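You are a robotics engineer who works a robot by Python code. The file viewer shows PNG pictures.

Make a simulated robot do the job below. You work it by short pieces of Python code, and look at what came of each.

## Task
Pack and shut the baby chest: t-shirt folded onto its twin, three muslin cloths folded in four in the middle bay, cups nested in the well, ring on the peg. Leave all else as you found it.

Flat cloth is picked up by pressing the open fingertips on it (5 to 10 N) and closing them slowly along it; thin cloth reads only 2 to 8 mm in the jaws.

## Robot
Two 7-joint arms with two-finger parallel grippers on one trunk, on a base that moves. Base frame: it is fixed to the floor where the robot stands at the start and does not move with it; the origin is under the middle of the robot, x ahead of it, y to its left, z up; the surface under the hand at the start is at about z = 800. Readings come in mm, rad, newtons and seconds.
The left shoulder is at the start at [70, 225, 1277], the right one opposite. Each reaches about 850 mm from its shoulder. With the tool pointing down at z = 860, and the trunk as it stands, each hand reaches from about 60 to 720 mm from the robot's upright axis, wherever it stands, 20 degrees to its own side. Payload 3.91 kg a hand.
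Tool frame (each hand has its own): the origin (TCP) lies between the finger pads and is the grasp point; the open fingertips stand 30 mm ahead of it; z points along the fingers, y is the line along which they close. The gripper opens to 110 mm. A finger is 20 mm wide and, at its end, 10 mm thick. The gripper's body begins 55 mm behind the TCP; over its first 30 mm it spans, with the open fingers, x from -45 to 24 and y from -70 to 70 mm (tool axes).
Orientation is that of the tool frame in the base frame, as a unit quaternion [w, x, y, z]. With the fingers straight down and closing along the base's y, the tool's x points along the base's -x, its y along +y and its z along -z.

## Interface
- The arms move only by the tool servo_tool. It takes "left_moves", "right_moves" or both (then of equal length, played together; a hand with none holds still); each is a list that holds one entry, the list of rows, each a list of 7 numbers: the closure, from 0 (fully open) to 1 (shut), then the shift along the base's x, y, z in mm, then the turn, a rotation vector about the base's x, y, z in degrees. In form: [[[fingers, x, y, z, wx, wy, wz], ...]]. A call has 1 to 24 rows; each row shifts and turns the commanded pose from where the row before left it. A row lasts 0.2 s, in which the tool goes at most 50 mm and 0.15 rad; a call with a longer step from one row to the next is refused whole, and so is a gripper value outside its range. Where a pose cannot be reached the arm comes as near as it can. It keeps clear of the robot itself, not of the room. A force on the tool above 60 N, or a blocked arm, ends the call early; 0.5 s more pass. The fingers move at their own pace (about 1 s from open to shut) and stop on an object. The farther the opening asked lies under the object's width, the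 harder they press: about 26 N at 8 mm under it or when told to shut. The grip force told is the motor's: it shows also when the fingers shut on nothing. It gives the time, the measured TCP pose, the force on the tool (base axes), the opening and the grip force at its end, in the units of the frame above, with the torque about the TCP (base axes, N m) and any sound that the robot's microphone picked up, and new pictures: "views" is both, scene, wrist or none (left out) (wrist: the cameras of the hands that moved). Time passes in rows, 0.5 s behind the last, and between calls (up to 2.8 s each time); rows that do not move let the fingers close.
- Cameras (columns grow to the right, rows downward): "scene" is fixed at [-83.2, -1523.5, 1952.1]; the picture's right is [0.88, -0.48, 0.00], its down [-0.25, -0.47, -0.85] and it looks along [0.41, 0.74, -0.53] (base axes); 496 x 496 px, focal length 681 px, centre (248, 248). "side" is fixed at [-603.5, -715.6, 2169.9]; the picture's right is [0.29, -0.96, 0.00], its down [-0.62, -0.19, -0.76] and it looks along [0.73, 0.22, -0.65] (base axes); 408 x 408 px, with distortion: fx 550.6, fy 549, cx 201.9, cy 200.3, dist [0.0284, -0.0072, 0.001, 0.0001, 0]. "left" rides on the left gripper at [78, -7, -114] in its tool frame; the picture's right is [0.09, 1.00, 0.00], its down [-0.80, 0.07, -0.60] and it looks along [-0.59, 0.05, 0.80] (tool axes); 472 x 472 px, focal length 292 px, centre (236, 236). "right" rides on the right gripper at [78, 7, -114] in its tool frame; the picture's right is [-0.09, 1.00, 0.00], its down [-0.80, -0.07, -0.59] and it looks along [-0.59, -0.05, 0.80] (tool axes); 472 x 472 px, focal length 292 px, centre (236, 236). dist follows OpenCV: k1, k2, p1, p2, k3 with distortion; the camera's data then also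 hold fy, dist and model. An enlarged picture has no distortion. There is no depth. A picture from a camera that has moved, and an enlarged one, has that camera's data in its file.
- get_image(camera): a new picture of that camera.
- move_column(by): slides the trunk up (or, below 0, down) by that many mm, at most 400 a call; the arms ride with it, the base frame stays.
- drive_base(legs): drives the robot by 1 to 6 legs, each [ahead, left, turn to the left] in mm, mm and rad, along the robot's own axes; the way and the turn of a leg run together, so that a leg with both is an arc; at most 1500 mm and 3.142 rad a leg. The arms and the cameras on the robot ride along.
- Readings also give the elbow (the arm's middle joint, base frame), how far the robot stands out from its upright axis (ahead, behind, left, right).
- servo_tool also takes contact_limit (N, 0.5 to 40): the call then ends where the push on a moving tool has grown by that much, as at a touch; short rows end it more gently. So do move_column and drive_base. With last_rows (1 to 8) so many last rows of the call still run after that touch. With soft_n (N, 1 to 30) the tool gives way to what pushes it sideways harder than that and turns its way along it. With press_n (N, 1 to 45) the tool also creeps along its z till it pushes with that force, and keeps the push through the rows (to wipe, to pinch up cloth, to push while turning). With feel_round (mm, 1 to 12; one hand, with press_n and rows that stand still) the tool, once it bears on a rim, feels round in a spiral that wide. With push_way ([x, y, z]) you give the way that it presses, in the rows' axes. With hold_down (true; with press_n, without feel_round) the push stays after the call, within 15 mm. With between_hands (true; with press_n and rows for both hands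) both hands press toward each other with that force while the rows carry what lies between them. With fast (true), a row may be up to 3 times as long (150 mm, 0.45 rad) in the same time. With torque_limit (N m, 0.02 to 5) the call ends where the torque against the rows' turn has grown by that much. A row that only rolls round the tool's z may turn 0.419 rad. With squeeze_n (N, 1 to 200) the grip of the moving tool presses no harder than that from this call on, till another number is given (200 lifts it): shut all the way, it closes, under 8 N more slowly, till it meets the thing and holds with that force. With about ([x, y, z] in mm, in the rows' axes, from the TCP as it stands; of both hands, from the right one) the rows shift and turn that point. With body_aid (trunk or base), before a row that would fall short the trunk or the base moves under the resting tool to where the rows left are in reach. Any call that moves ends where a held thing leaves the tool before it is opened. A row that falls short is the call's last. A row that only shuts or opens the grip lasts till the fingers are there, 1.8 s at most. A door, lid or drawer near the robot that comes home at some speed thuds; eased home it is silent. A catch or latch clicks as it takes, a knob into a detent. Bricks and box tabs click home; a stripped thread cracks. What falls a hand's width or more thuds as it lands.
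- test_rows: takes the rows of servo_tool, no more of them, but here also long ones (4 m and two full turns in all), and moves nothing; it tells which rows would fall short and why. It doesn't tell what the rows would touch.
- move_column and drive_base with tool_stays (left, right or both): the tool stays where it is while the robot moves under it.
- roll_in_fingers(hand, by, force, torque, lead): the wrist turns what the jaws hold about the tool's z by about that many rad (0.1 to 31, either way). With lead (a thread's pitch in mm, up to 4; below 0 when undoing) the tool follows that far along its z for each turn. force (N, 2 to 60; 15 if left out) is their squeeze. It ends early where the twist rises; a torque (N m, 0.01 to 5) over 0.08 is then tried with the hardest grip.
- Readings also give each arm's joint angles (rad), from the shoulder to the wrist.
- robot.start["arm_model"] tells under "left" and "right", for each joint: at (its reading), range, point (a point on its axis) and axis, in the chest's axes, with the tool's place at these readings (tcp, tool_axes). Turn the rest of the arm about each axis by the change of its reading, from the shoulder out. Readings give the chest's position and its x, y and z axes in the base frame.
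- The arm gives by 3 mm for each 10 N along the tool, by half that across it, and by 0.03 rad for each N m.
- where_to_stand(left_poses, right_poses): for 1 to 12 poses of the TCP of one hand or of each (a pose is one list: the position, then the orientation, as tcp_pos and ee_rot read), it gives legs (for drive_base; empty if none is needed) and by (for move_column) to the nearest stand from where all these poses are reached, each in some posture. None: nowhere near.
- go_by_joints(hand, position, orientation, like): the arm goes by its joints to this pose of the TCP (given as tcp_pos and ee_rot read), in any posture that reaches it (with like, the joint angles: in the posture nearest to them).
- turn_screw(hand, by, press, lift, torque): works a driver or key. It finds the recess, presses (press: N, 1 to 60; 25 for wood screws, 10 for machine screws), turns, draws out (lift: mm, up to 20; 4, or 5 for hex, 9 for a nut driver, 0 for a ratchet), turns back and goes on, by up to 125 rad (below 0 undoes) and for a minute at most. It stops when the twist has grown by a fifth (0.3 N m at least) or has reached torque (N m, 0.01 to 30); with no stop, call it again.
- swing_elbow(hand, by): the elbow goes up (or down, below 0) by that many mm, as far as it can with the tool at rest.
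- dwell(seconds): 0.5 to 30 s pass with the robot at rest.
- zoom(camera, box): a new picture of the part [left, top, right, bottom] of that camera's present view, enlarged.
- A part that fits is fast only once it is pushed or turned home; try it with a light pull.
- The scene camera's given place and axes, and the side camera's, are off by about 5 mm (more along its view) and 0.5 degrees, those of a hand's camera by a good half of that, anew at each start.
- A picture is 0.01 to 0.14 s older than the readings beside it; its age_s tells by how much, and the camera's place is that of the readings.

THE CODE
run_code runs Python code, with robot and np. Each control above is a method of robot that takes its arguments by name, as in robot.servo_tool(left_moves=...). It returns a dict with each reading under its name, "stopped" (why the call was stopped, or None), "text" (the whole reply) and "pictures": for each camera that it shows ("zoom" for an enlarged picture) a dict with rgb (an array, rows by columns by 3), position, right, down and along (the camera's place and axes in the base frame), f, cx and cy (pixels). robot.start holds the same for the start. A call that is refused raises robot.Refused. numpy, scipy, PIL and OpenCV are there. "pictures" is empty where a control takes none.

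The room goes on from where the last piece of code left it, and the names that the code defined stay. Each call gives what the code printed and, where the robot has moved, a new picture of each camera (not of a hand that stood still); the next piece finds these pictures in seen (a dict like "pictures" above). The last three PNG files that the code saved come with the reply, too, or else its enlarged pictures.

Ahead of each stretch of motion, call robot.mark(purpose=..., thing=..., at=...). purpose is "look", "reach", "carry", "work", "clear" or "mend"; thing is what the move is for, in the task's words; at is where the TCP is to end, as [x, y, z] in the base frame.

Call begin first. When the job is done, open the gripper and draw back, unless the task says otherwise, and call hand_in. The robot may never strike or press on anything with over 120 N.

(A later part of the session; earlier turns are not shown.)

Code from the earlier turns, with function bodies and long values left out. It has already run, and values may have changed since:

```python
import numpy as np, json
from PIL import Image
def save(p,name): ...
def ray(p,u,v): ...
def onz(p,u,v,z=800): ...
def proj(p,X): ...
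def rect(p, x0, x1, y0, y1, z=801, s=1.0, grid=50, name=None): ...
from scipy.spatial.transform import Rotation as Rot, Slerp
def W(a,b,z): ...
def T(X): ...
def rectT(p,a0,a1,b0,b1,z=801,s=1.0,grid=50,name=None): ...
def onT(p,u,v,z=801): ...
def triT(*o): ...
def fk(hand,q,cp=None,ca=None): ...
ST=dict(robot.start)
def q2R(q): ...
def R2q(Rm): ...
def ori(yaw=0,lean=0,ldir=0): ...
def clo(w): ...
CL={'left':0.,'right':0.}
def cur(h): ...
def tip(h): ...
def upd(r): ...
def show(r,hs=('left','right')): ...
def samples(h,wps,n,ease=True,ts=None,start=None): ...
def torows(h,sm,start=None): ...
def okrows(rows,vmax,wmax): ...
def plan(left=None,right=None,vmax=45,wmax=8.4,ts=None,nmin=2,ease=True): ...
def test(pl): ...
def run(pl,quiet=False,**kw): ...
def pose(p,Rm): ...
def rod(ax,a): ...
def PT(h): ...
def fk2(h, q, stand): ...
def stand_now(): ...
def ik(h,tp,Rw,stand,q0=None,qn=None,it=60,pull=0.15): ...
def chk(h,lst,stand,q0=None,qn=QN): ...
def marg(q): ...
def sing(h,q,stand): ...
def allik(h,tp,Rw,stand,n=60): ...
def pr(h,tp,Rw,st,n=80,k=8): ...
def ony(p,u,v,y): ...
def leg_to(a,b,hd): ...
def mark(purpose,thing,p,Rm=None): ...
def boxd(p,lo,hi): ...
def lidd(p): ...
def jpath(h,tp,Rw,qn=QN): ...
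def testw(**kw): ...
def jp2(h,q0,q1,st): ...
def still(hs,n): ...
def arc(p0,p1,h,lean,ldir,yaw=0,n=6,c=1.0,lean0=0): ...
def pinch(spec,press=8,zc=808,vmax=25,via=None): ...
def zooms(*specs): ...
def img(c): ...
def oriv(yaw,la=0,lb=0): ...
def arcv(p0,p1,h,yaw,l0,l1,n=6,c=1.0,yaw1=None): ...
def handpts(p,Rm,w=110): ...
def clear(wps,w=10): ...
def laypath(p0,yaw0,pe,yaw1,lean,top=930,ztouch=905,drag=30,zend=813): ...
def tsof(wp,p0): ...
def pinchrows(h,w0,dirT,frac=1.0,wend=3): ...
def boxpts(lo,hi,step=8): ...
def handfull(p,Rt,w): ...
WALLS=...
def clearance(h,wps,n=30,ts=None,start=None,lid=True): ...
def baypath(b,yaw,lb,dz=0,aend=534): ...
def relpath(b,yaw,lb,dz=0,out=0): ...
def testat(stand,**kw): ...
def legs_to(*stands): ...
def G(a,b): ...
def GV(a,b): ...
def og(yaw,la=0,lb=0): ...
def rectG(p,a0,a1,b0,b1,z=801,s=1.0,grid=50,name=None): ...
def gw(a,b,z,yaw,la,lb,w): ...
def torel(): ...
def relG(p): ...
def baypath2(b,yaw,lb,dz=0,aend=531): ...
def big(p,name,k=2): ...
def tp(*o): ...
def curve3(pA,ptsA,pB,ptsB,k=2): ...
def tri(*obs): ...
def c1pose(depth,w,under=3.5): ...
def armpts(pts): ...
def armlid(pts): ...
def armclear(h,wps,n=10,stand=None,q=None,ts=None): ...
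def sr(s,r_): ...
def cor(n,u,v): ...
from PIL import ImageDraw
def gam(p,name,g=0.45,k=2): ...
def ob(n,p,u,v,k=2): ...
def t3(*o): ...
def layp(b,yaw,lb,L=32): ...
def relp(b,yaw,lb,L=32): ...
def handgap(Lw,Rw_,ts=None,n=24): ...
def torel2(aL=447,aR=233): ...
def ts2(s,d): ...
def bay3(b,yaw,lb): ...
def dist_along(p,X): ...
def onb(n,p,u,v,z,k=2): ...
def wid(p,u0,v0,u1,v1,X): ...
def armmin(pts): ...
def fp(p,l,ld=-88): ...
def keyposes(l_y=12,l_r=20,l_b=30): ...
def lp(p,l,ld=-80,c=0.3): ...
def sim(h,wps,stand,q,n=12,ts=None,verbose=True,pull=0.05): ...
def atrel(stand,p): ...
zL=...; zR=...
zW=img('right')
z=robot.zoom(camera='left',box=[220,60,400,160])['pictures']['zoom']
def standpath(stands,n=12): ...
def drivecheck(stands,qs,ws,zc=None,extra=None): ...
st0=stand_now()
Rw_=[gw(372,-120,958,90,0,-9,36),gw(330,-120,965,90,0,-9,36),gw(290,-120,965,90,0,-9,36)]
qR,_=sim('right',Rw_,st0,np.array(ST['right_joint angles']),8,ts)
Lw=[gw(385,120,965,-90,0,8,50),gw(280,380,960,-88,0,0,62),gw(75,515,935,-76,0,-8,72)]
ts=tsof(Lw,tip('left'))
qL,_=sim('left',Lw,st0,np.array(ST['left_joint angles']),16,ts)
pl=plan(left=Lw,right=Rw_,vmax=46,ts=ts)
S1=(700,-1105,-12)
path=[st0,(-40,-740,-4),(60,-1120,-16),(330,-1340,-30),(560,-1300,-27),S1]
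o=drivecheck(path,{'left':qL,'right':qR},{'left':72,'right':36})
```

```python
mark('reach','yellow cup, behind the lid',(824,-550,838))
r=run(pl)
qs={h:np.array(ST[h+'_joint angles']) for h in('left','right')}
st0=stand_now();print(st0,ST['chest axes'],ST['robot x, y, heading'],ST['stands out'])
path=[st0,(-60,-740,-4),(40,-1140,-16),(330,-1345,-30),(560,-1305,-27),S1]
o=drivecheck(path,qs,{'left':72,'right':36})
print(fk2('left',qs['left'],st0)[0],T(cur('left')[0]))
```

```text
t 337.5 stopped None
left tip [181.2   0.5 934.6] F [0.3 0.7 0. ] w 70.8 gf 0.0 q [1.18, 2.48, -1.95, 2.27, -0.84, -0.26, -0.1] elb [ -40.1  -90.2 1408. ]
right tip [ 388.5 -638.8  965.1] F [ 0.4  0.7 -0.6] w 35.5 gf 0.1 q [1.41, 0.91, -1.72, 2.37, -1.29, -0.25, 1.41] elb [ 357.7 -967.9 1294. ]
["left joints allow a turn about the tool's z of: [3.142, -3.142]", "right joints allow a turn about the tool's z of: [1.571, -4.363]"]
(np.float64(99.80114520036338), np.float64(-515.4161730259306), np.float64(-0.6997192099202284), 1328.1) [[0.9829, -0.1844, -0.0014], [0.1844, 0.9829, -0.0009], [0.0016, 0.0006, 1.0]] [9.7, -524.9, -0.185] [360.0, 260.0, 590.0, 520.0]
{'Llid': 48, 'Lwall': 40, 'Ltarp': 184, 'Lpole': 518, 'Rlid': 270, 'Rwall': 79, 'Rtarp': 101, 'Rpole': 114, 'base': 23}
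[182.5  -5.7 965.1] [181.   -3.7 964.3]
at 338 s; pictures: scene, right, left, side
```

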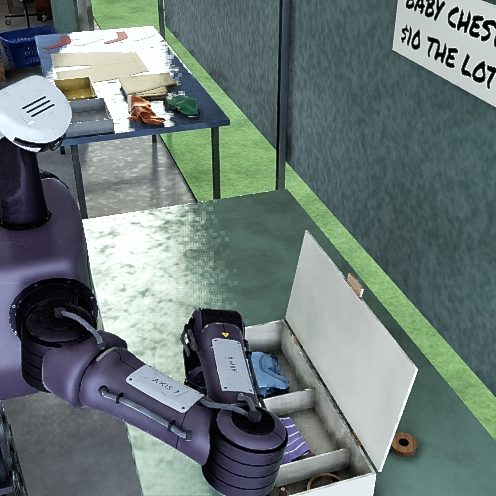

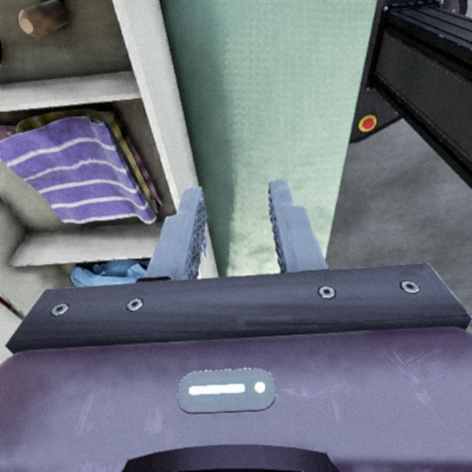

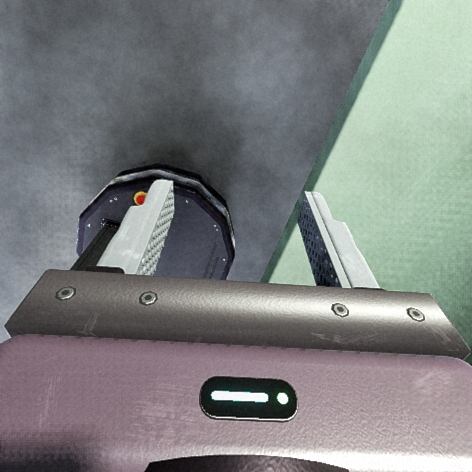

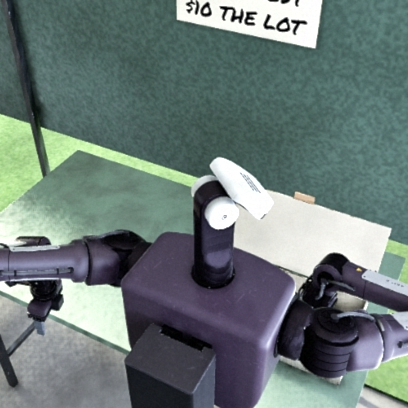

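```python
r=upd(robot.drive_base(legs=legs_to(*path[1:4])));show(r);print(stand_now())
zL=img('left');big(zL,'a.png')
```

```text
t 344.4 stopped None
left tip [ 650.3 -928.7  934.7] F [-0.2  1.5  0.3] w 70.8 gf 0.0 q [1.18, 2.48, -1.95, 2.27, -0.84, -0.26, -0.1] elb [ 412.3 -902.6 1408. ]
right tip [  528.2 -1589.6   965. ] F [ 0.4  0.4 -0.7] w 35.5 gf 0.2 q [1.41, 0.91, -1.72, 2.38, -1.29, -0.25, 1.41] elb [  344.7 -1864.5  1293. ]
[]
(np.float64(329.87962795416183), np.float64(-1343.3880455999388), np.float64(-28.946538509869818), 1328.1)
at 344 s; pictures: scene, right, left, side, a.png
```

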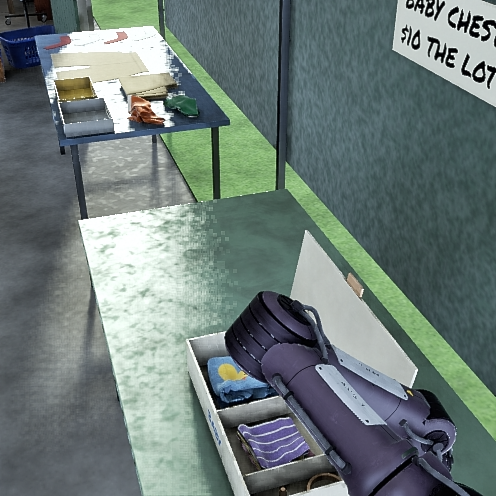

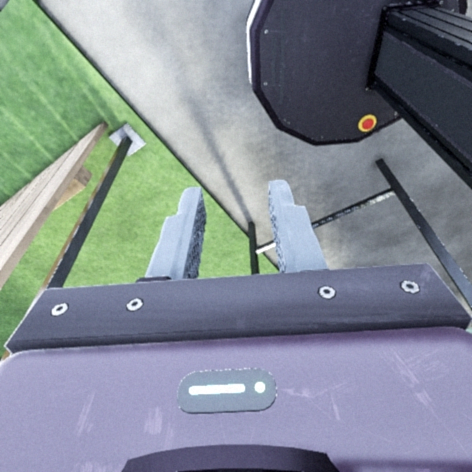

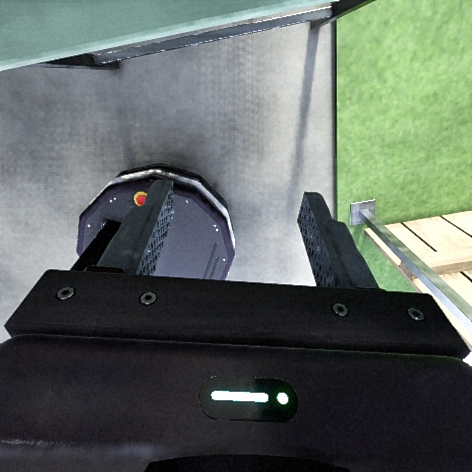

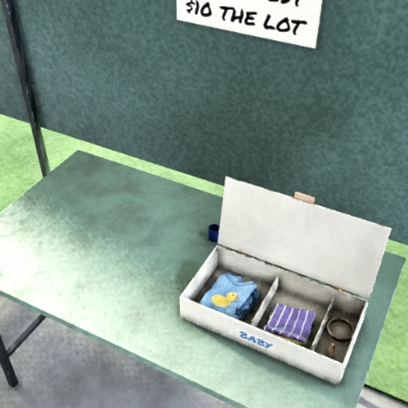

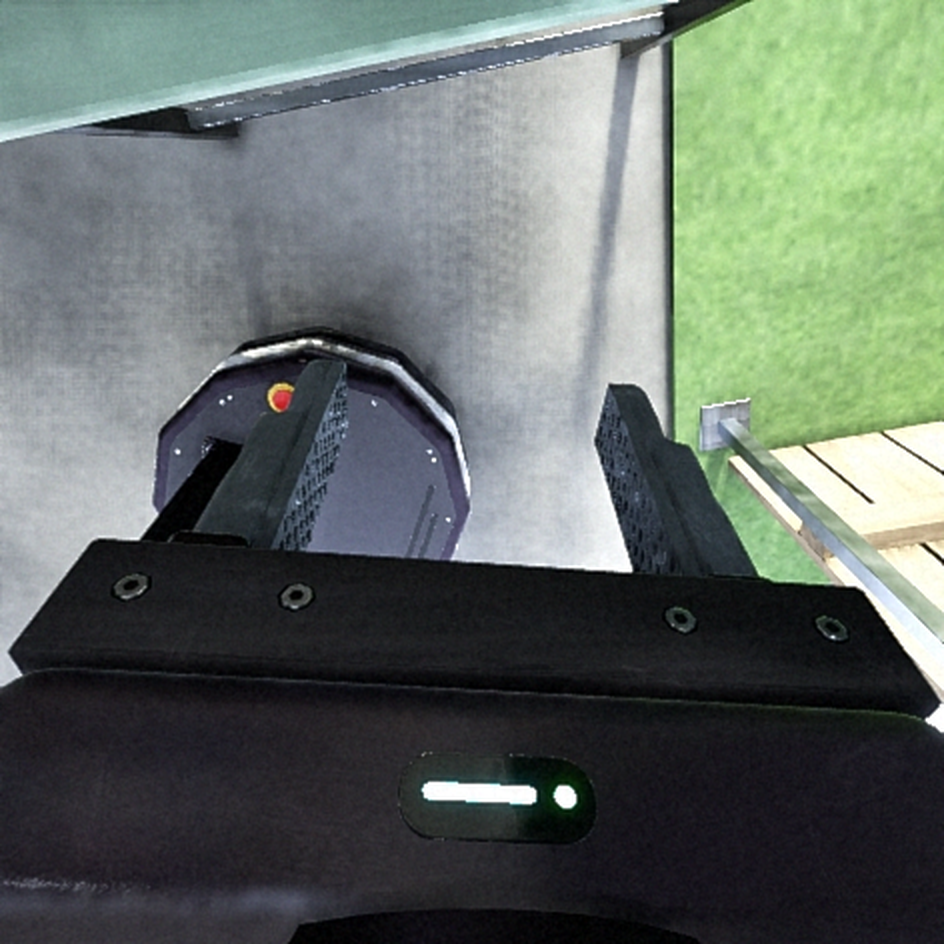

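```python
zR=img('right')
print('stretcher front',t3(('l',zL,196,119),('r',zR,2*394,2*192)),'back',t3(('l',zL,660,24),('r',zR,2*257,2*250)))
print('foot',onb('r',zR,380,160,0,1),onb('l',zL,236,130,0),'pole',t3(('l',zL,727,427),('r',zR,2*127,2*139)),'crate corner',onb('l',zL,728,460,0),'grass',onb('l',zL,672,200,0))
print('base edge',[np.round(np.linalg.norm(onb('l',zL,u,v,z)[:2]-stand_now()[:2])) for u,v in[(320,327),(405,355),(455,410),(240,347)] for z in(30,100)])
qs={h:np.array(ST[h+'_joint angles']) for h in('left','right')}
S1=(700,-1095,-12)
o=drivecheck([stand_now(),(560,-1305,-27),S1],qs,{'left':72,'right':36})
```

```text
stretcher front (array([ 341.3, -764.6,  171.9]), [3.37, 3.37]) back (array([ 956.6, -770.9,  162.5]), [0.59, 0.59])
foot [ 322.2 -799.4    0. ] [ 341.4 -770.9    0. ] pole (array([ 1133.3, -1456.6,   -10.7]), [0.18, 0.18]) crate corner [ 1133.  -1530.1     0. ] grass [1023.7 -999.5    0. ]
base edge [np.float64(263.0), np.float64(281.0), np.float64(259.0), np.float64(280.0), np.float64(262.0), np.float64(274.0), np.float64(269.0), np.float64(275.0)]
{'Llid': 43, 'Lwall': 127, 'Ltarp': 184, 'Lpole': 518, 'Rlid': 485, 'Rwall': 532, 'Rtarp': 101, 'Rpole': 119, 'base': 13}
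at 344 s; pictures: none, as the robot has not moved
```

```python
r=upd(robot.drive_base(legs=legs_to((560,-1305,-27),S1)));show(r);print(stand_now())
zL1=img('left');big(zL1,'a.png')
```

```text
t 348.2 stopped None
left tip [ 882.3 -600.   934. ] F [ 0.  -0.4 -0.1] w 70.8 gf 0.0 q [1.18, 2.48, -1.95, 2.26, -0.84, -0.26, -0.1] elb [ 648.1 -648.2 1407.9]
right tip [  965.5 -1267.    965.1] F [-0.9  0.3  0.1] w 35.5 gf 0.0 q [1.41, 0.91, -1.72, 2.38, -1.29, -0.25, 1.41] elb [  873.4 -1584.4  1294. ]
[]
(np.float64(700.5103503740957), np.float64(-1089.2820291452356), np.float64(-11.528621537892787), 1328.1)
at 348 s; pictures: scene, right, left, side, a.png
```

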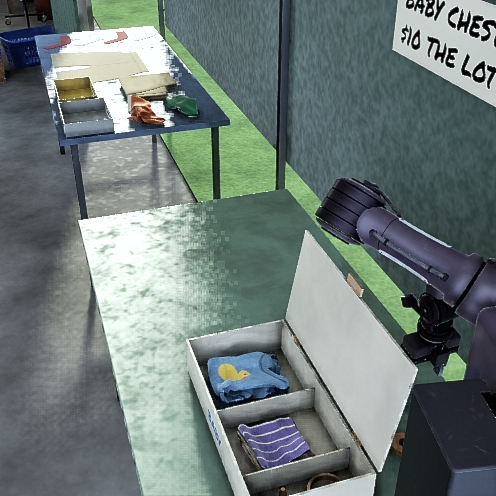

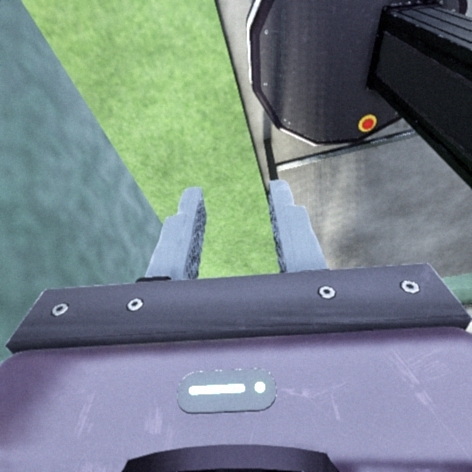

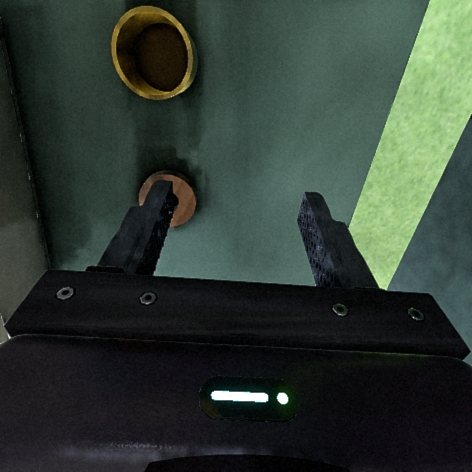

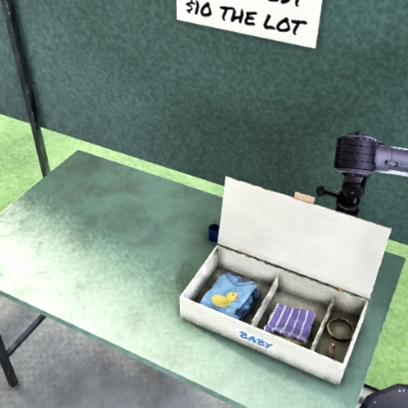

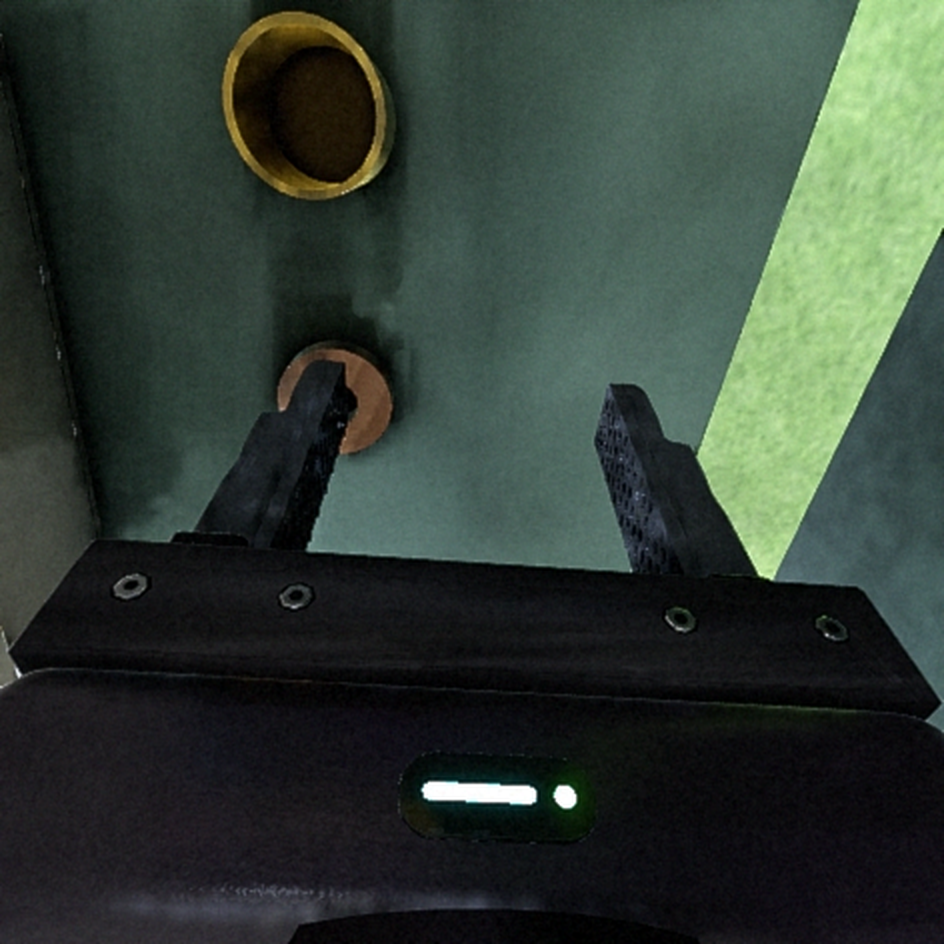

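```python
zY=robot.zoom(camera='left',box=[100,0,210,110])['pictures']['zoom'];gam(zY,'a.png',0.6)
zG=robot.zoom(camera='left',box=[125,160,210,245])['pictures']['zoom'];gam(zG,'b.png',0.45)
zF=robot.zoom(camera='left',box=[275,175,360,260])['pictures']['zoom'];gam(zF,'c.png',0.4)
pL1=cur('left');wL1=ST['left_grip_width']
def totool(p,pose_):
    x,Rm=pose_;return Rm.T@(np.array(p['position'])-x),Rm.T@np.array([p['right'],p['down'],p['along']]).T
print(totool(zL1,pL1),zL1['f'],zL1['cx'],zL1['cy'])
```

```text
(array([  78.5,   -6.2, -113.9]), array([[ 0.1, -0.8, -0.6],
       [ 1. ,  0.1,  0.1],
       [ 0. , -0.6,  0.8]])) 292.2 236.0 236.0
at 348 s; pictures: a.png, b.png, c.png
```

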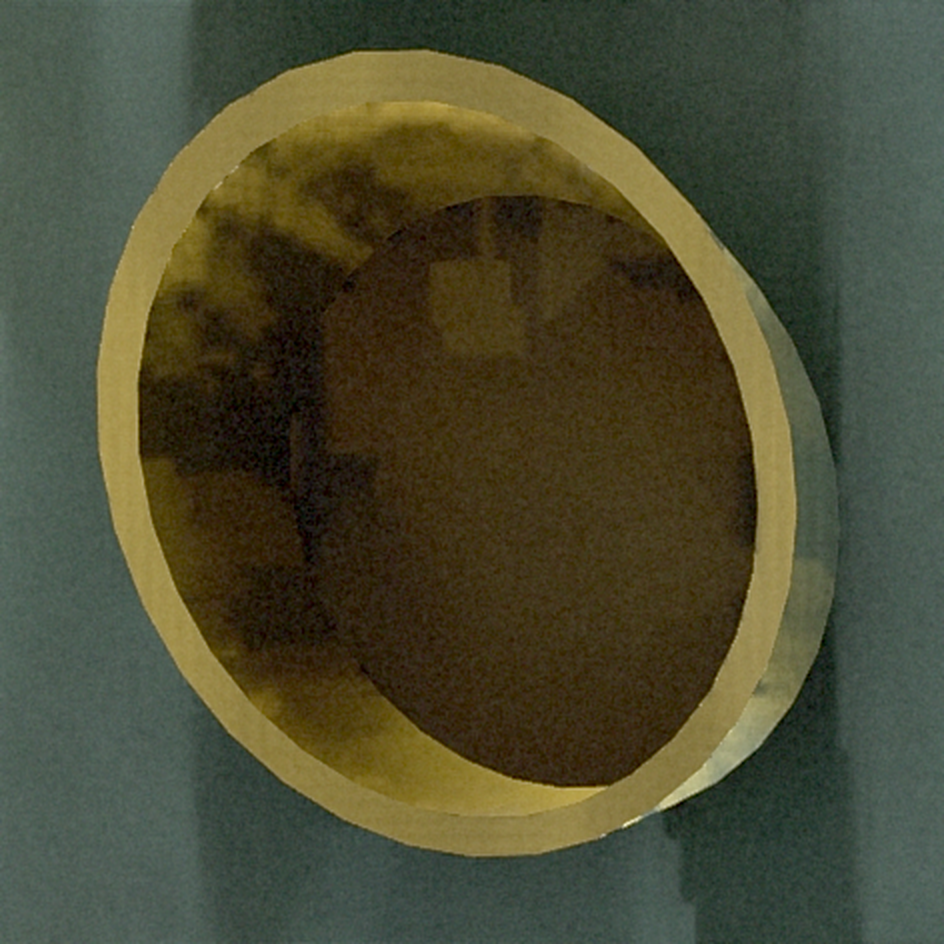

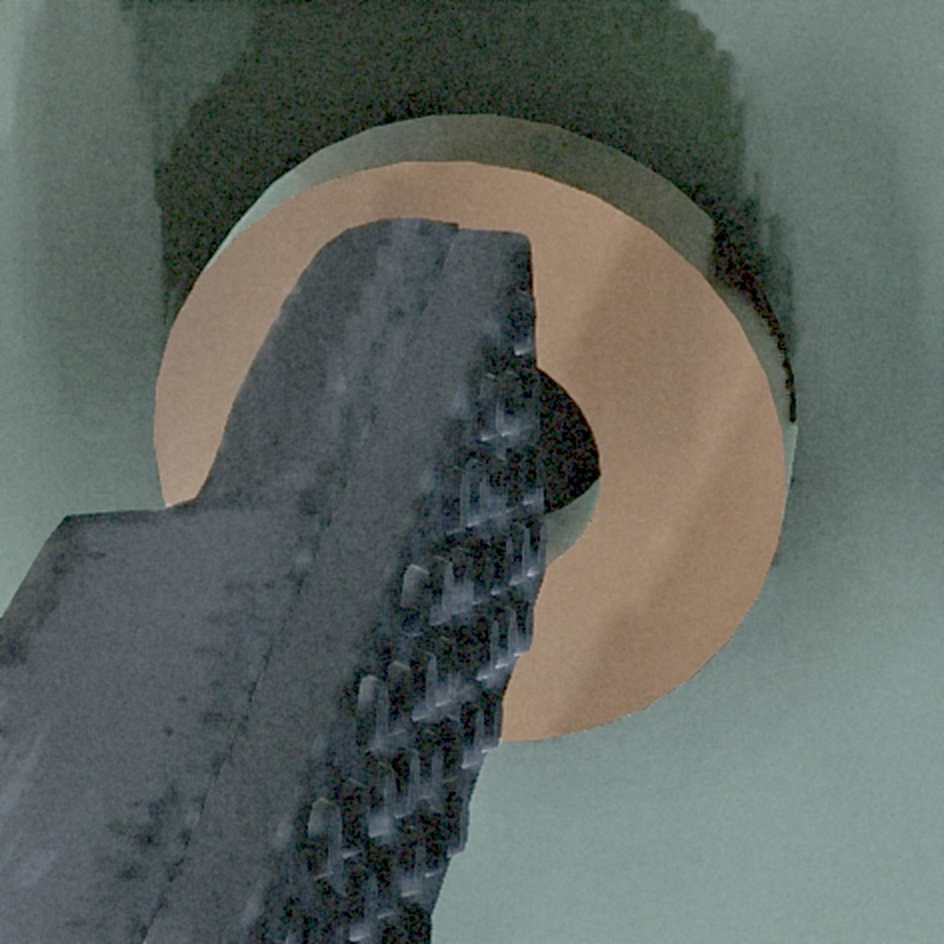

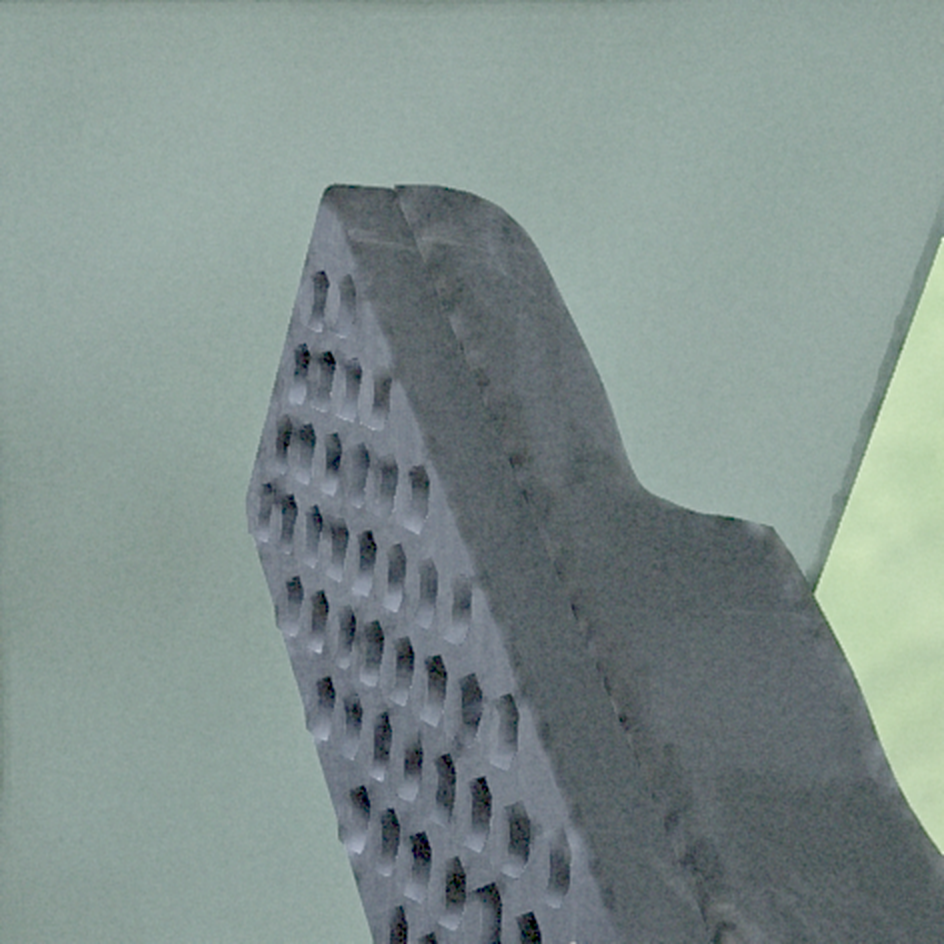

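```python
from scipy.optimize import least_squares
def camc(p,pose_,c):
    """camera dict corrected by c=(dx,dy,dz in tool mm, rotvec in tool mrad)"""
    x,Rm=pose_;q=dict(p);dR=Rm@Rot.from_rotvec(np.array(c[3:])/1000).as_matrix()@Rm.T
    q['position']=np.array(p['position'])+Rm@np.array(c[:3])
    for k in('right','down','along'): q[k]=dR@np.array(p[k])
    return q
def circres(p,pts,cen,r,z,k=2):
    return [np.linalg.norm(onT(p,u/k,v/k,z)[:2]-cen)-r for u,v in pts]
Yo=[(385,50),(225,103),(130,235),(98,385),(125,560),(205,700),(335,815),(490,857),(620,828),(750,700),(797,500),(775,360),(700,225),(600,125),(505,68)]
Yi=[(400,101),(255,152),(170,255),(139,400),(160,545),(230,670),(340,775),(475,817),(605,787),(700,715),(757,520),(735,365),(665,240),(550,140)]
Yib=[(520,195),(400,232),(322,312),(360,668),(450,750),(570,785),(600,205)]
Yob=[(838,510),(820,400),(770,305),(828,610),(790,705),(720,775)]
Gt=[(440,161),(330,178),(235,238),(170,335),(154,410),(530,741),(660,700),(760,590),(785,470),(765,365),(700,272),(580,188)]
Gb=[(470,113),(370,127),(270,185),(590,140),(705,210),(797,430)]
def fitY(c):
    p=camc(zY,pL1,c)
    f=lambda x:np.r_[circres(p,Yo,x[:2],x[2],x[4]),circres(p,Yi,x[:2],x[3],x[4]),circres(p,Yib,x[:2],x[3],803),circres(p,Yob,x[:2],x[2],800)]
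    s=least_squares(f,[824,-550,27,24,850]);return s.x,np.sqrt(np.mean(s.fun**2))
def fitG(c):
    p=camc(zG,pL1,c)
    f=lambda x:np.r_[circres(p,Gt,x[:2],x[2],x[3]),circres(p,Gb,x[:2],x[2],800)]
    s=least_squares(f,[824,-660,27,815]);return s.x,np.sqrt(np.mean(s.fun**2)),circres(p,[(600,470),(575,405),(540,367),(585,525)],s.x[:2],0,s.x[3])
np.set_printoptions(precision=2,suppress=True)
cB=[0,0,0,0,0,0]
print(fitY(cB));print(fitG(cB))
def tpx(p,pose_,X): x,Rm=pose_;return proj(p,x+Rm@np.array(X,float))*2
print(tpx(zG,pL1,(10,-wL1/2,30)),(527,233));print(tpx(zF,pL1,(10,wL1/2,30)),(327,186));print(tpx(zF,pL1,(-10,wL1/2,30)),(247,500),zF['f'])
```

```text
(array([ 821.64, -536.51,   27.34,   24.28,  849.2 ]), np.float64(0.18094954052998555))
(array([ 827.78, -658.44,   27.83,  813.81]), np.float64(0.10582366782105863), [np.float64(11.227314182031563), np.float64(11.036702221740626), np.float64(11.390050613683545), np.float64(11.144504305229667)])
[496.89 159.37] (527, 233)
[291.93 114.01] (327, 186)
[207.45 458.54] (247, 500) 1622.6
at 348 s; pictures: none, as the robot has not moved
```

```python
def fingres(c,hw,zt):
    a=camc(zG,pL1,c);b=camc(zF,pL1,c)
    return np.r_[tpx(a,pL1,(hw,-wL1/2-.3,zt))-(527,233),tpx(b,pL1,(hw,wL1/2+.3,zt))-(327,186),tpx(b,pL1,(-hw,wL1/2+.3,zt))-(247,500)]*0.051/0.3
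def prior(c): return np.r_[np.array(c[:3])/2.5,np.array(c[3:6])/5]
s=least_squares(lambda x:np.r_[fingres(x[:6],x[6],x[7]),prior(x),(x[7]-29.6)/0.4],[0]*6+[9.5,29.6]);cC=s.x[:6];print(s.x,s.fun)
Yf,e=fitY(cC);print(Yf,e);Gf=fitG(cC);print(Gf)
Yc=Yf[:2]
st=stand_now();q=np.array(ST['left_joint angles'])
for l,ld in((12,-80),(12,-65),(14,-50),(14,-35)):
    print(l,ld)
    wp=[lp((*(Yc+[14,-14]),890),l,ld,clo(72)),lp((*Yc,858),l,ld,clo(72)),lp((*Yc,838),l,ld,clo(72))]
    q1,_=sim('left',wp,st,q,8)
    q2,_=sim('left',[lp((*Yc,880),l,ld,.5),lp((850,-400,903),l,ld,.5),lp((857,-332,900),l,ld,.5),lp((857,-332,856),l,ld,.5)],st,q1,8)
```

```text
[ 1.99 -1.66  0.92  1.01  1.45  0.49  9.21 29.58] [-0.06 -0.06 -0.01  0.01  0.   -0.06  0.8  -0.66  0.37  0.2   0.29  0.1
 -0.06]
[ 819.73 -534.11   27.3    24.25  848.88] 0.18894633831866467
(array([ 825.85, -655.64,   27.75,  813.8 ]), np.float64(0.10652053995556737), [np.float64(11.199852188345224), np.float64(11.005028479092243), np.float64(11.351415776759895), np.float64(11.115829313414414)])
12 -80
 err 0 amax 923 armlid 9 handlid 14 wall 66 q [0.93, 2.11, -2.27, 1.93, -0.3, -0.24, 0.04] elb [ 749. -599. 1402.]
 err 0 amax 936 armlid 7 handlid 9 wall 86 q [0.77, 1.82, -2.2, 1.19, -0.21, 0.35, 0.12] elb [ 825. -584. 1362.]
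12 -65
 err 0 amax 928 armlid 22 handlid 22 wall 70 q [0.96, 2.1, -2.24, 1.91, -0.41, -0.23, 0.32] elb [ 750. -597. 1397.]
 err 0 amax 952 armlid 20 handlid 16 wall 88 q [0.8, 1.8, -2.18, 1.15, -0.32, 0.37, 0.34] elb [ 829. -584. 1356.]
14 -50
 err 0 amax 942 armlid 35 handlid 27 wall 79 q [0.98, 2.07, -2.2, 1.89, -0.53, -0.23, 0.62] elb [ 757. -594. 1390.]
 err 0 amax 972 armlid 39 handlid 22 wall 93 q [0.79, 1.77, -2.14, 1.11, -0.44, 0.38, 0.56] elb [ 837. -584. 1350.]
14 -35
 err 0 amax 956 armlid 41 handlid 23 wall 92 q [1.01, 2.05, -2.19, 1.85, -0.62, -0.16, 0.88] elb [ 760. -592. 1384.]
 err 0 amax 987 armlid 51 handlid 16 wall 99 q [0.79, 1.72, -2.14, 1.03, -0.5, 0.46, 0.8] elb [ 848. -584. 1339.]
at 348 s; pictures: none, as the robot has not moved
```

```python
LY,LD=14,-50
wp=[lp((*(Yc+[16,-16]),890),LY,LD,clo(72)),lp((*Yc,858),LY,LD,clo(72)),lp((*Yc,837),LY,LD,clo(72))]
pl=plan(left=wp,vmax=22,nmin=6);t=test(pl)
if 'every row' in t['text']:
    mark('reach','yellow cup',wp[-1][0],wp[-1][1])
    r=run(pl,quiet=True)
    if not r['stopped']:
        zYa=img('left');pYa=cur('left')
        r=run({'left':[[clo(46),0,0,0,0,0,0]]},squeeze_n=12)
    else: show(r)
    zY2=robot.zoom(camera='left',box=[150,100,330,280])['pictures']['zoom'];pY2=cur('left');gam(zY2,'a.png',0.6)
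```

```text
15 rows: every row is in reach
t 353.5 stopped None
left tip [ 819.77 -537.15  837.72] F [ 0.1 -0.6  0. ] w 54.2 gf 9.9 q [1.21, 2.17, -2.29, 1.89, -0.66, -0.29, 0.52] elb [ 718.45 -603.46 1372.  ]
["left joints allow a turn about the tool's z of: [3.84, -2.793]"]
at 354 s; pictures: scene, left, side, a.png
```

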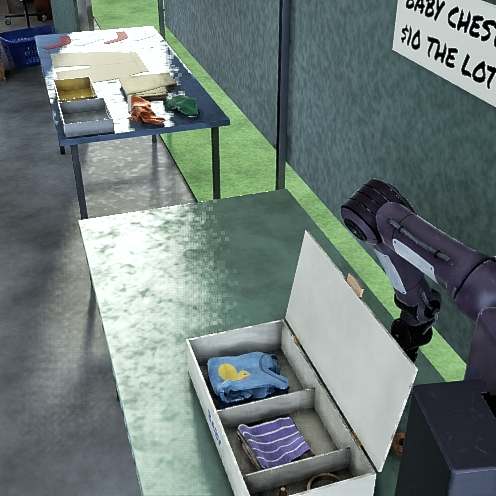

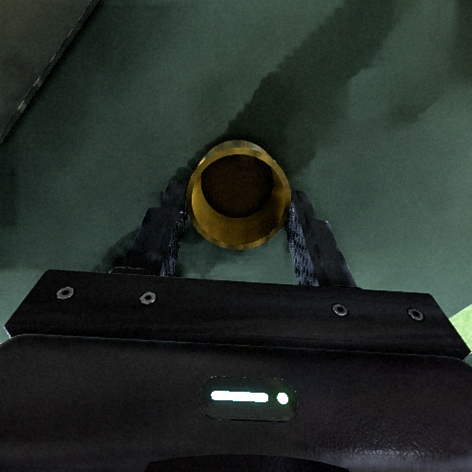

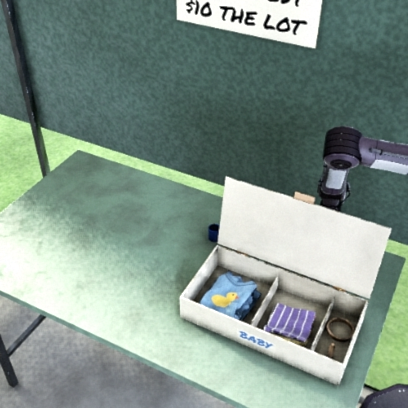

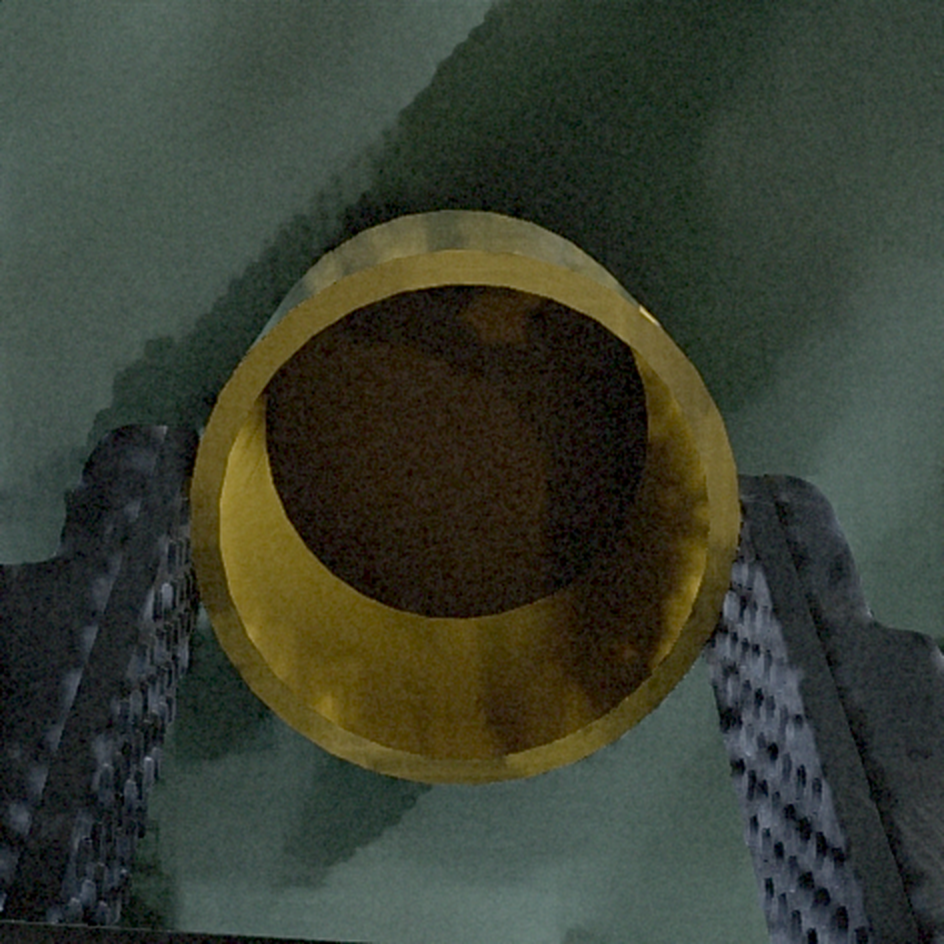

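```python
Y2o=[(460,250),(350,275),(262,338),(207,440),(191,520),(210,620),(270,710),(360,765),(470,783),(570,762),(660,705),(722,610),(740,520),(725,420),(660,325),(570,268)]
Y2i=[(465,285),(360,305),(280,365),(230,460),(220,525),(240,620),(300,700),(380,747),(470,759),(560,740),(640,688),(695,600),(710,525),(690,425),(630,345),(550,298)]
Y2ib=[(265,420),(275,490),(320,562),(390,607),(460,619),(540,602),(600,560),(648,430)]
Y2ob=[(455,210),(380,222),(320,258),(530,225),(590,265)]
def fitcup(p,pose_,c,o,i,ib,ob_,x0,zb=800):
    p=camc(p,pose_,c)
    f=lambda x:np.r_[circres(p,o,x[:2],x[2],x[4]),circres(p,i,x[:2],x[3],x[4]),circres(p,ib,x[:2],x[3],zb+3),circres(p,ob_,x[:2],x[2],zb)]
    s=least_squares(f,x0);return s.x,np.sqrt(np.mean(s.fun**2))
Yh,e=fitcup(zY2,pY2,cC,Y2o,Y2i,Y2ib,Y2ob,[820,-535,27,24,850]);print(Yh,e,tip('left'))
def intool(X,pose_=None): x,Rm=pose_ or cur('left');return Rm.T@(W(*X)-x)
print('rim centre in tool',intool((*Yh[:2],Yh[4])))
wp=[lp((826,-535,870),LY,LD,CL['left']),lp((846,-470,905),LY,LD,CL['left']),lp((856,-372,912),LY,LD,CL['left'])]
sim('left',wp,stand_now(),np.array(ST['left_joint angles']),8)
pl=plan(left=wp,vmax=28,nmin=6);t=test(pl)
```

```text
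[ 818.64 -535.36   27.21   24.28  848.61] 0.18692627622598115 [ 819.77 -537.15  837.72]
rim centre in tool [ 4.71  0.24 19.95]
 err 0 amax 970 armlid 35 handlid 29 wall 96 q [0.9, 2.04, -1.93, 1.41, -0.73, 0.19, 0.39] elb [ 774. -593. 1396.]
11 rows: every row is in reach
at 354 s; pictures: scene, side
```

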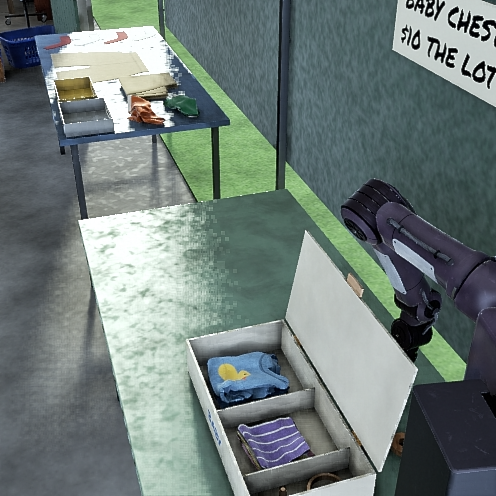

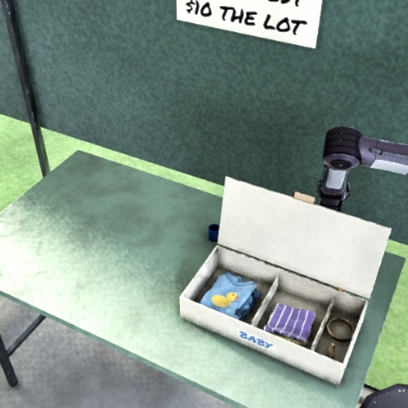

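```python
wp=[lp((826,-535,870),LY,LD,CL['left']),lp((846,-465,903),LY,LD,CL['left']),lp((858,-352,903),LY,LD,CL['left'])]
pl=plan(left=wp,vmax=28,nmin=6)
mark('carry','yellow cup, into the red cup',(857,-332,855),wp[-1][1])
r=run(pl)
zY3=robot.zoom(camera='left',box=[140,60,340,260])['pictures']['zoom'];pY3=cur('left');gam(zY3,'a.png',0.6)
```

```text
t 356.3 stopped None
left tip [ 857.6  -351.94  902.39] F [ 0.6  0.3 -0.9] w 54.2 gf 12.6 q [1.14, 2.02, -2.05, 1.28, -0.82, 0.16, 0.26] elb [ 765.86 -590.11 1368.  ]
["left joints allow a turn about the tool's z of: [4.363, -3.316]"]
at 356 s; pictures: scene, left, side, a.png
```

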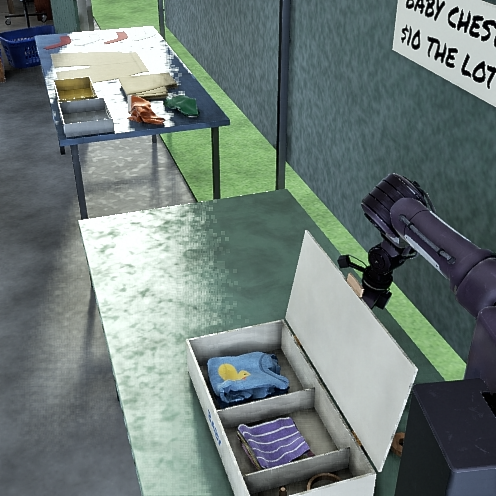

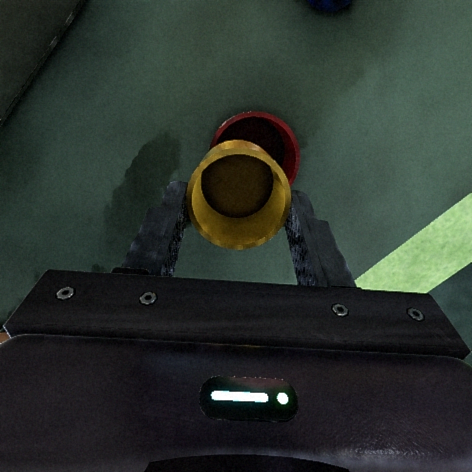

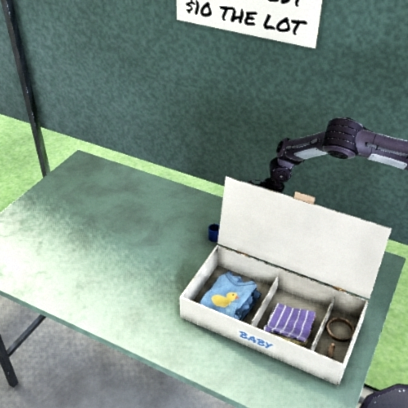

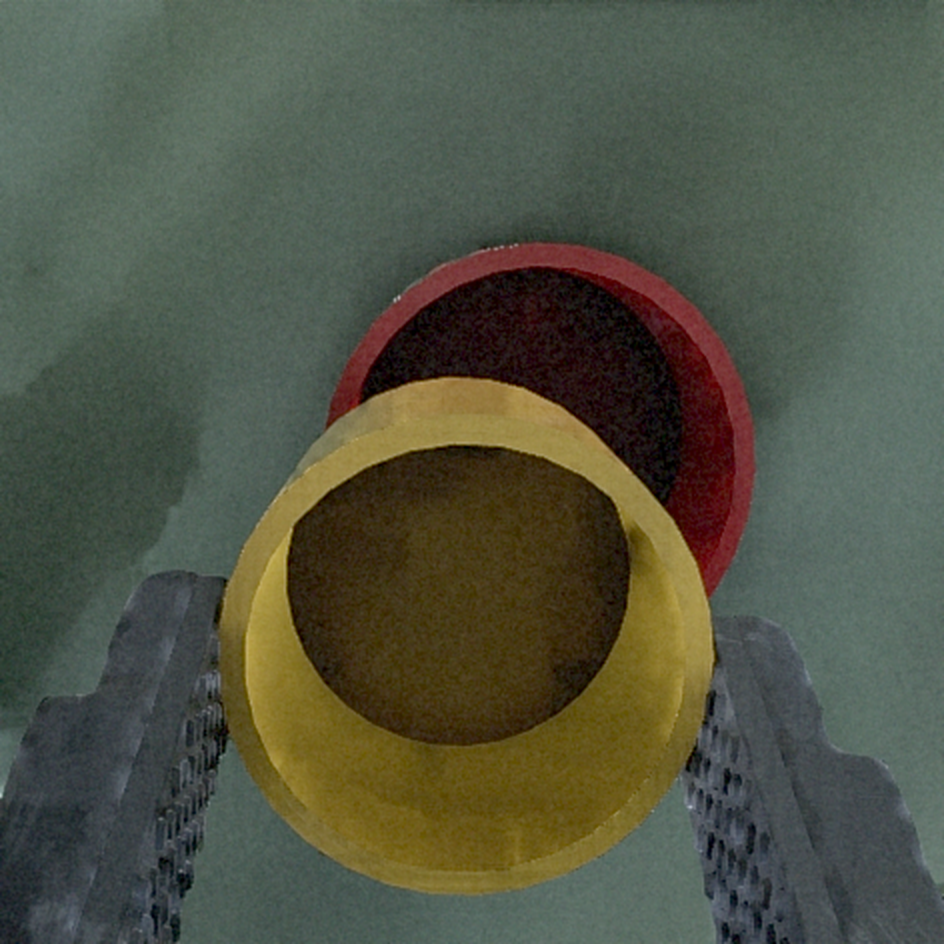

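```python
def overlay(p,pose_,c,circs,name,g=0.6):
    pc=camc(p,pose_,c);a=(np.asarray(p['rgb']).astype(float)/255)**g*255
    im=Image.fromarray(a.astype(np.uint8)).resize((a.shape[1]*2,a.shape[0]*2),Image.LANCZOS);d=ImageDraw.Draw(im)
    for (ca,cb,r_,z) in circs:
        for t in np.linspace(0,2*np.pi,72,endpoint=False):
            u,v=proj(pc,W(ca+r_*np.cos(t),cb+r_*np.sin(t),z))*2;d.ellipse((u-1.2,v-1.2,u+1.2,v+1.2),fill='cyan')
    im.save(name)
R3o=[(540,242),(450,265),(385,315),(345,375),(327,420),(620,258),(690,305),(738,380),(756,460),(745,540),(712,595)]
R3i=[(540,266),(460,285),(400,335),(360,400),(610,282),(675,325),(720,395),(735,460),(725,530),(703,572)]
R3ib=[(590,280),(640,320),(672,375),(682,430),(668,495)]
Rf,e=fitcup(zY3,pY3,cC,R3o,R3i,R3ib,[],[857,-332,33,30,850]);print('red',Rf,e)
pc=camc(zY3,pY3,cC)
for z in(844,846,848.6,851):
    s=least_squares(lambda x:np.r_[circres(pc,R3o,x[:2],x[2],z),circres(pc,R3i,x[:2],x[3],z)],[857,-332,33,30]);print(z,s.x,np.sqrt(np.mean(s.fun**2)))
rimY=intool((*Yh[:2],Yh[4]),pY2);botY=intool((*Yh[:2],800),pY2)
x,Rm=pY3;rt=T(x+Rm@rimY);rb=T(x+Rm@botY);print('held rim',rt,'bottom',rb)
overlay(zY3,pY3,cC,[(*Rf[:2],Rf[2],Rf[4]),(*Rf[:2],Rf[3],Rf[4]),(*Rf[:2],Rf[3],803),(*rt[:2],Yh[2],rt[2]),(*rb[:2],Yh[2],rb[2]),(*rb[:2],Yh[3],rb[2]+3)],'a.png')
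```

```text
red [ 857.98 -332.93   32.76   29.49  848.04] 0.25950824828694424
844 [ 858.68 -333.19   33.43   30.06] 0.2652009421666186
846 [ 858.36 -333.11   33.12   29.78] 0.2627507840799315
848.6 [ 857.93 -333.     32.72   29.42] 0.25956557856728124
851 [ 857.54 -332.9    32.35   29.09] 0.2566253888632978
held rim [ 856.37 -350.18  913.28] bottom [ 856.81 -350.04  864.67]
at 356 s; pictures: a.png
```

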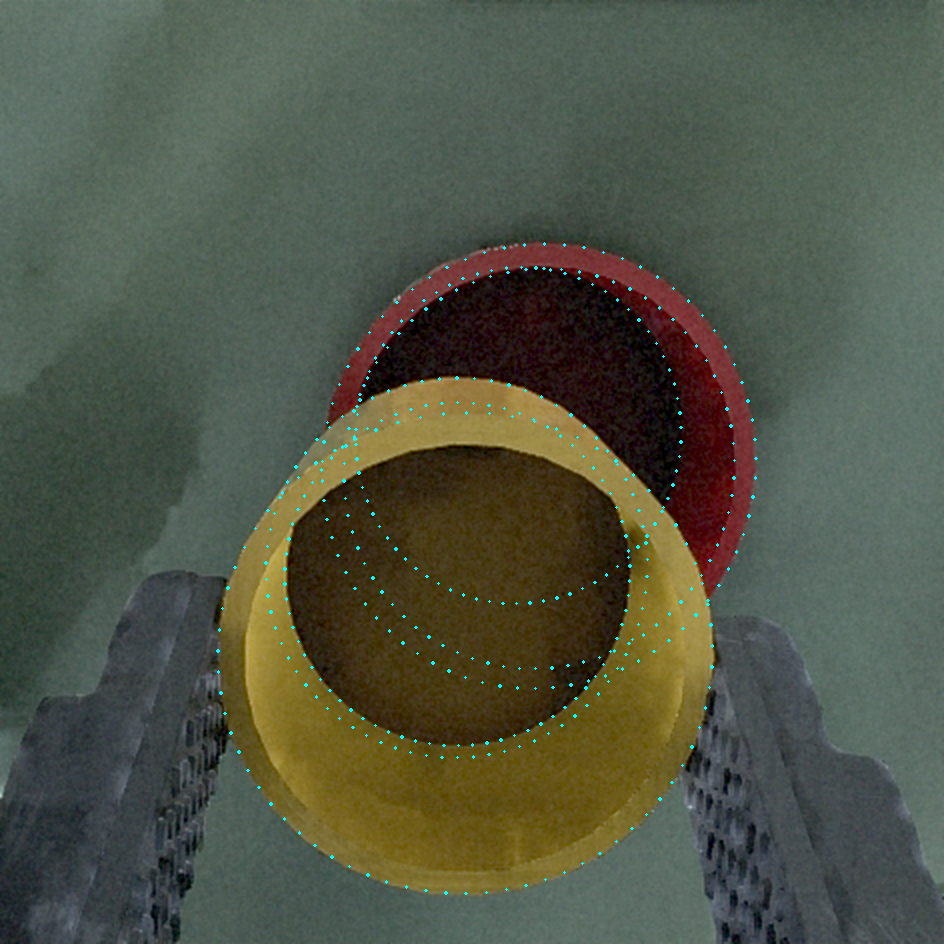

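```python
def heldpt(v): x,Rm=cur('left');return T(x+Rm@v)
def shiftrows(d,n,c=None,prof=None):
    w=np.array(prof if prof is not None else np.minimum(1,np.minimum(np.arange(n)+1,n-np.arange(n))/2.),float);w/=w.sum()
    return [[CL['left'] if c is None else c,*map(float,W(*d)*k),0,0,0] for k in w]
Rc=Rf[:2]
hb=heldpt(botY);d=np.r_[Rc-hb[:2],856-hb[2]]
r=run({'left':shiftrows(d,3)},quiet=True);hb=heldpt(botY);print('bottom',hb,'rim',heldpt(rimY),'err',hb[:2]-Rc)
err=Rc-hb[:2]
if np.linalg.norm(err)<3.5:
    dz=853.5-tip('left')[2]
    rows=shiftrows((*err,-2),1)+shiftrows((0,0,dz+2),6,prof=[3,5,7,9,9,5])
    r=run({'left':rows},contact_limit=6);print('bottom',heldpt(botY))
z=robot.zoom(camera='left',box=[150,100,330,280])['pictures']['zoom'];gam(z,'a.png',0.6)
```

```text
bottom [ 857.08 -332.66  856.59] rim [ 856.69 -332.91  905.2 ] err [-0.9   0.27]
t 360.0 stopped None
left tip [ 859.69 -334.83  853.29] F [ 0.2 -0.3 -0.2] w 54.2 gf 12.5 q [1.24, 1.84, -2.35, 1.1, -0.63, 0.28, 0.36] elb [ 807.41 -583.88 1338.  ]
["left joints allow a turn about the tool's z of: [3.665, -4.189]"]
bottom [ 858.9  -332.93  815.57]
at 360 s; pictures: scene, left, side, a.png
```

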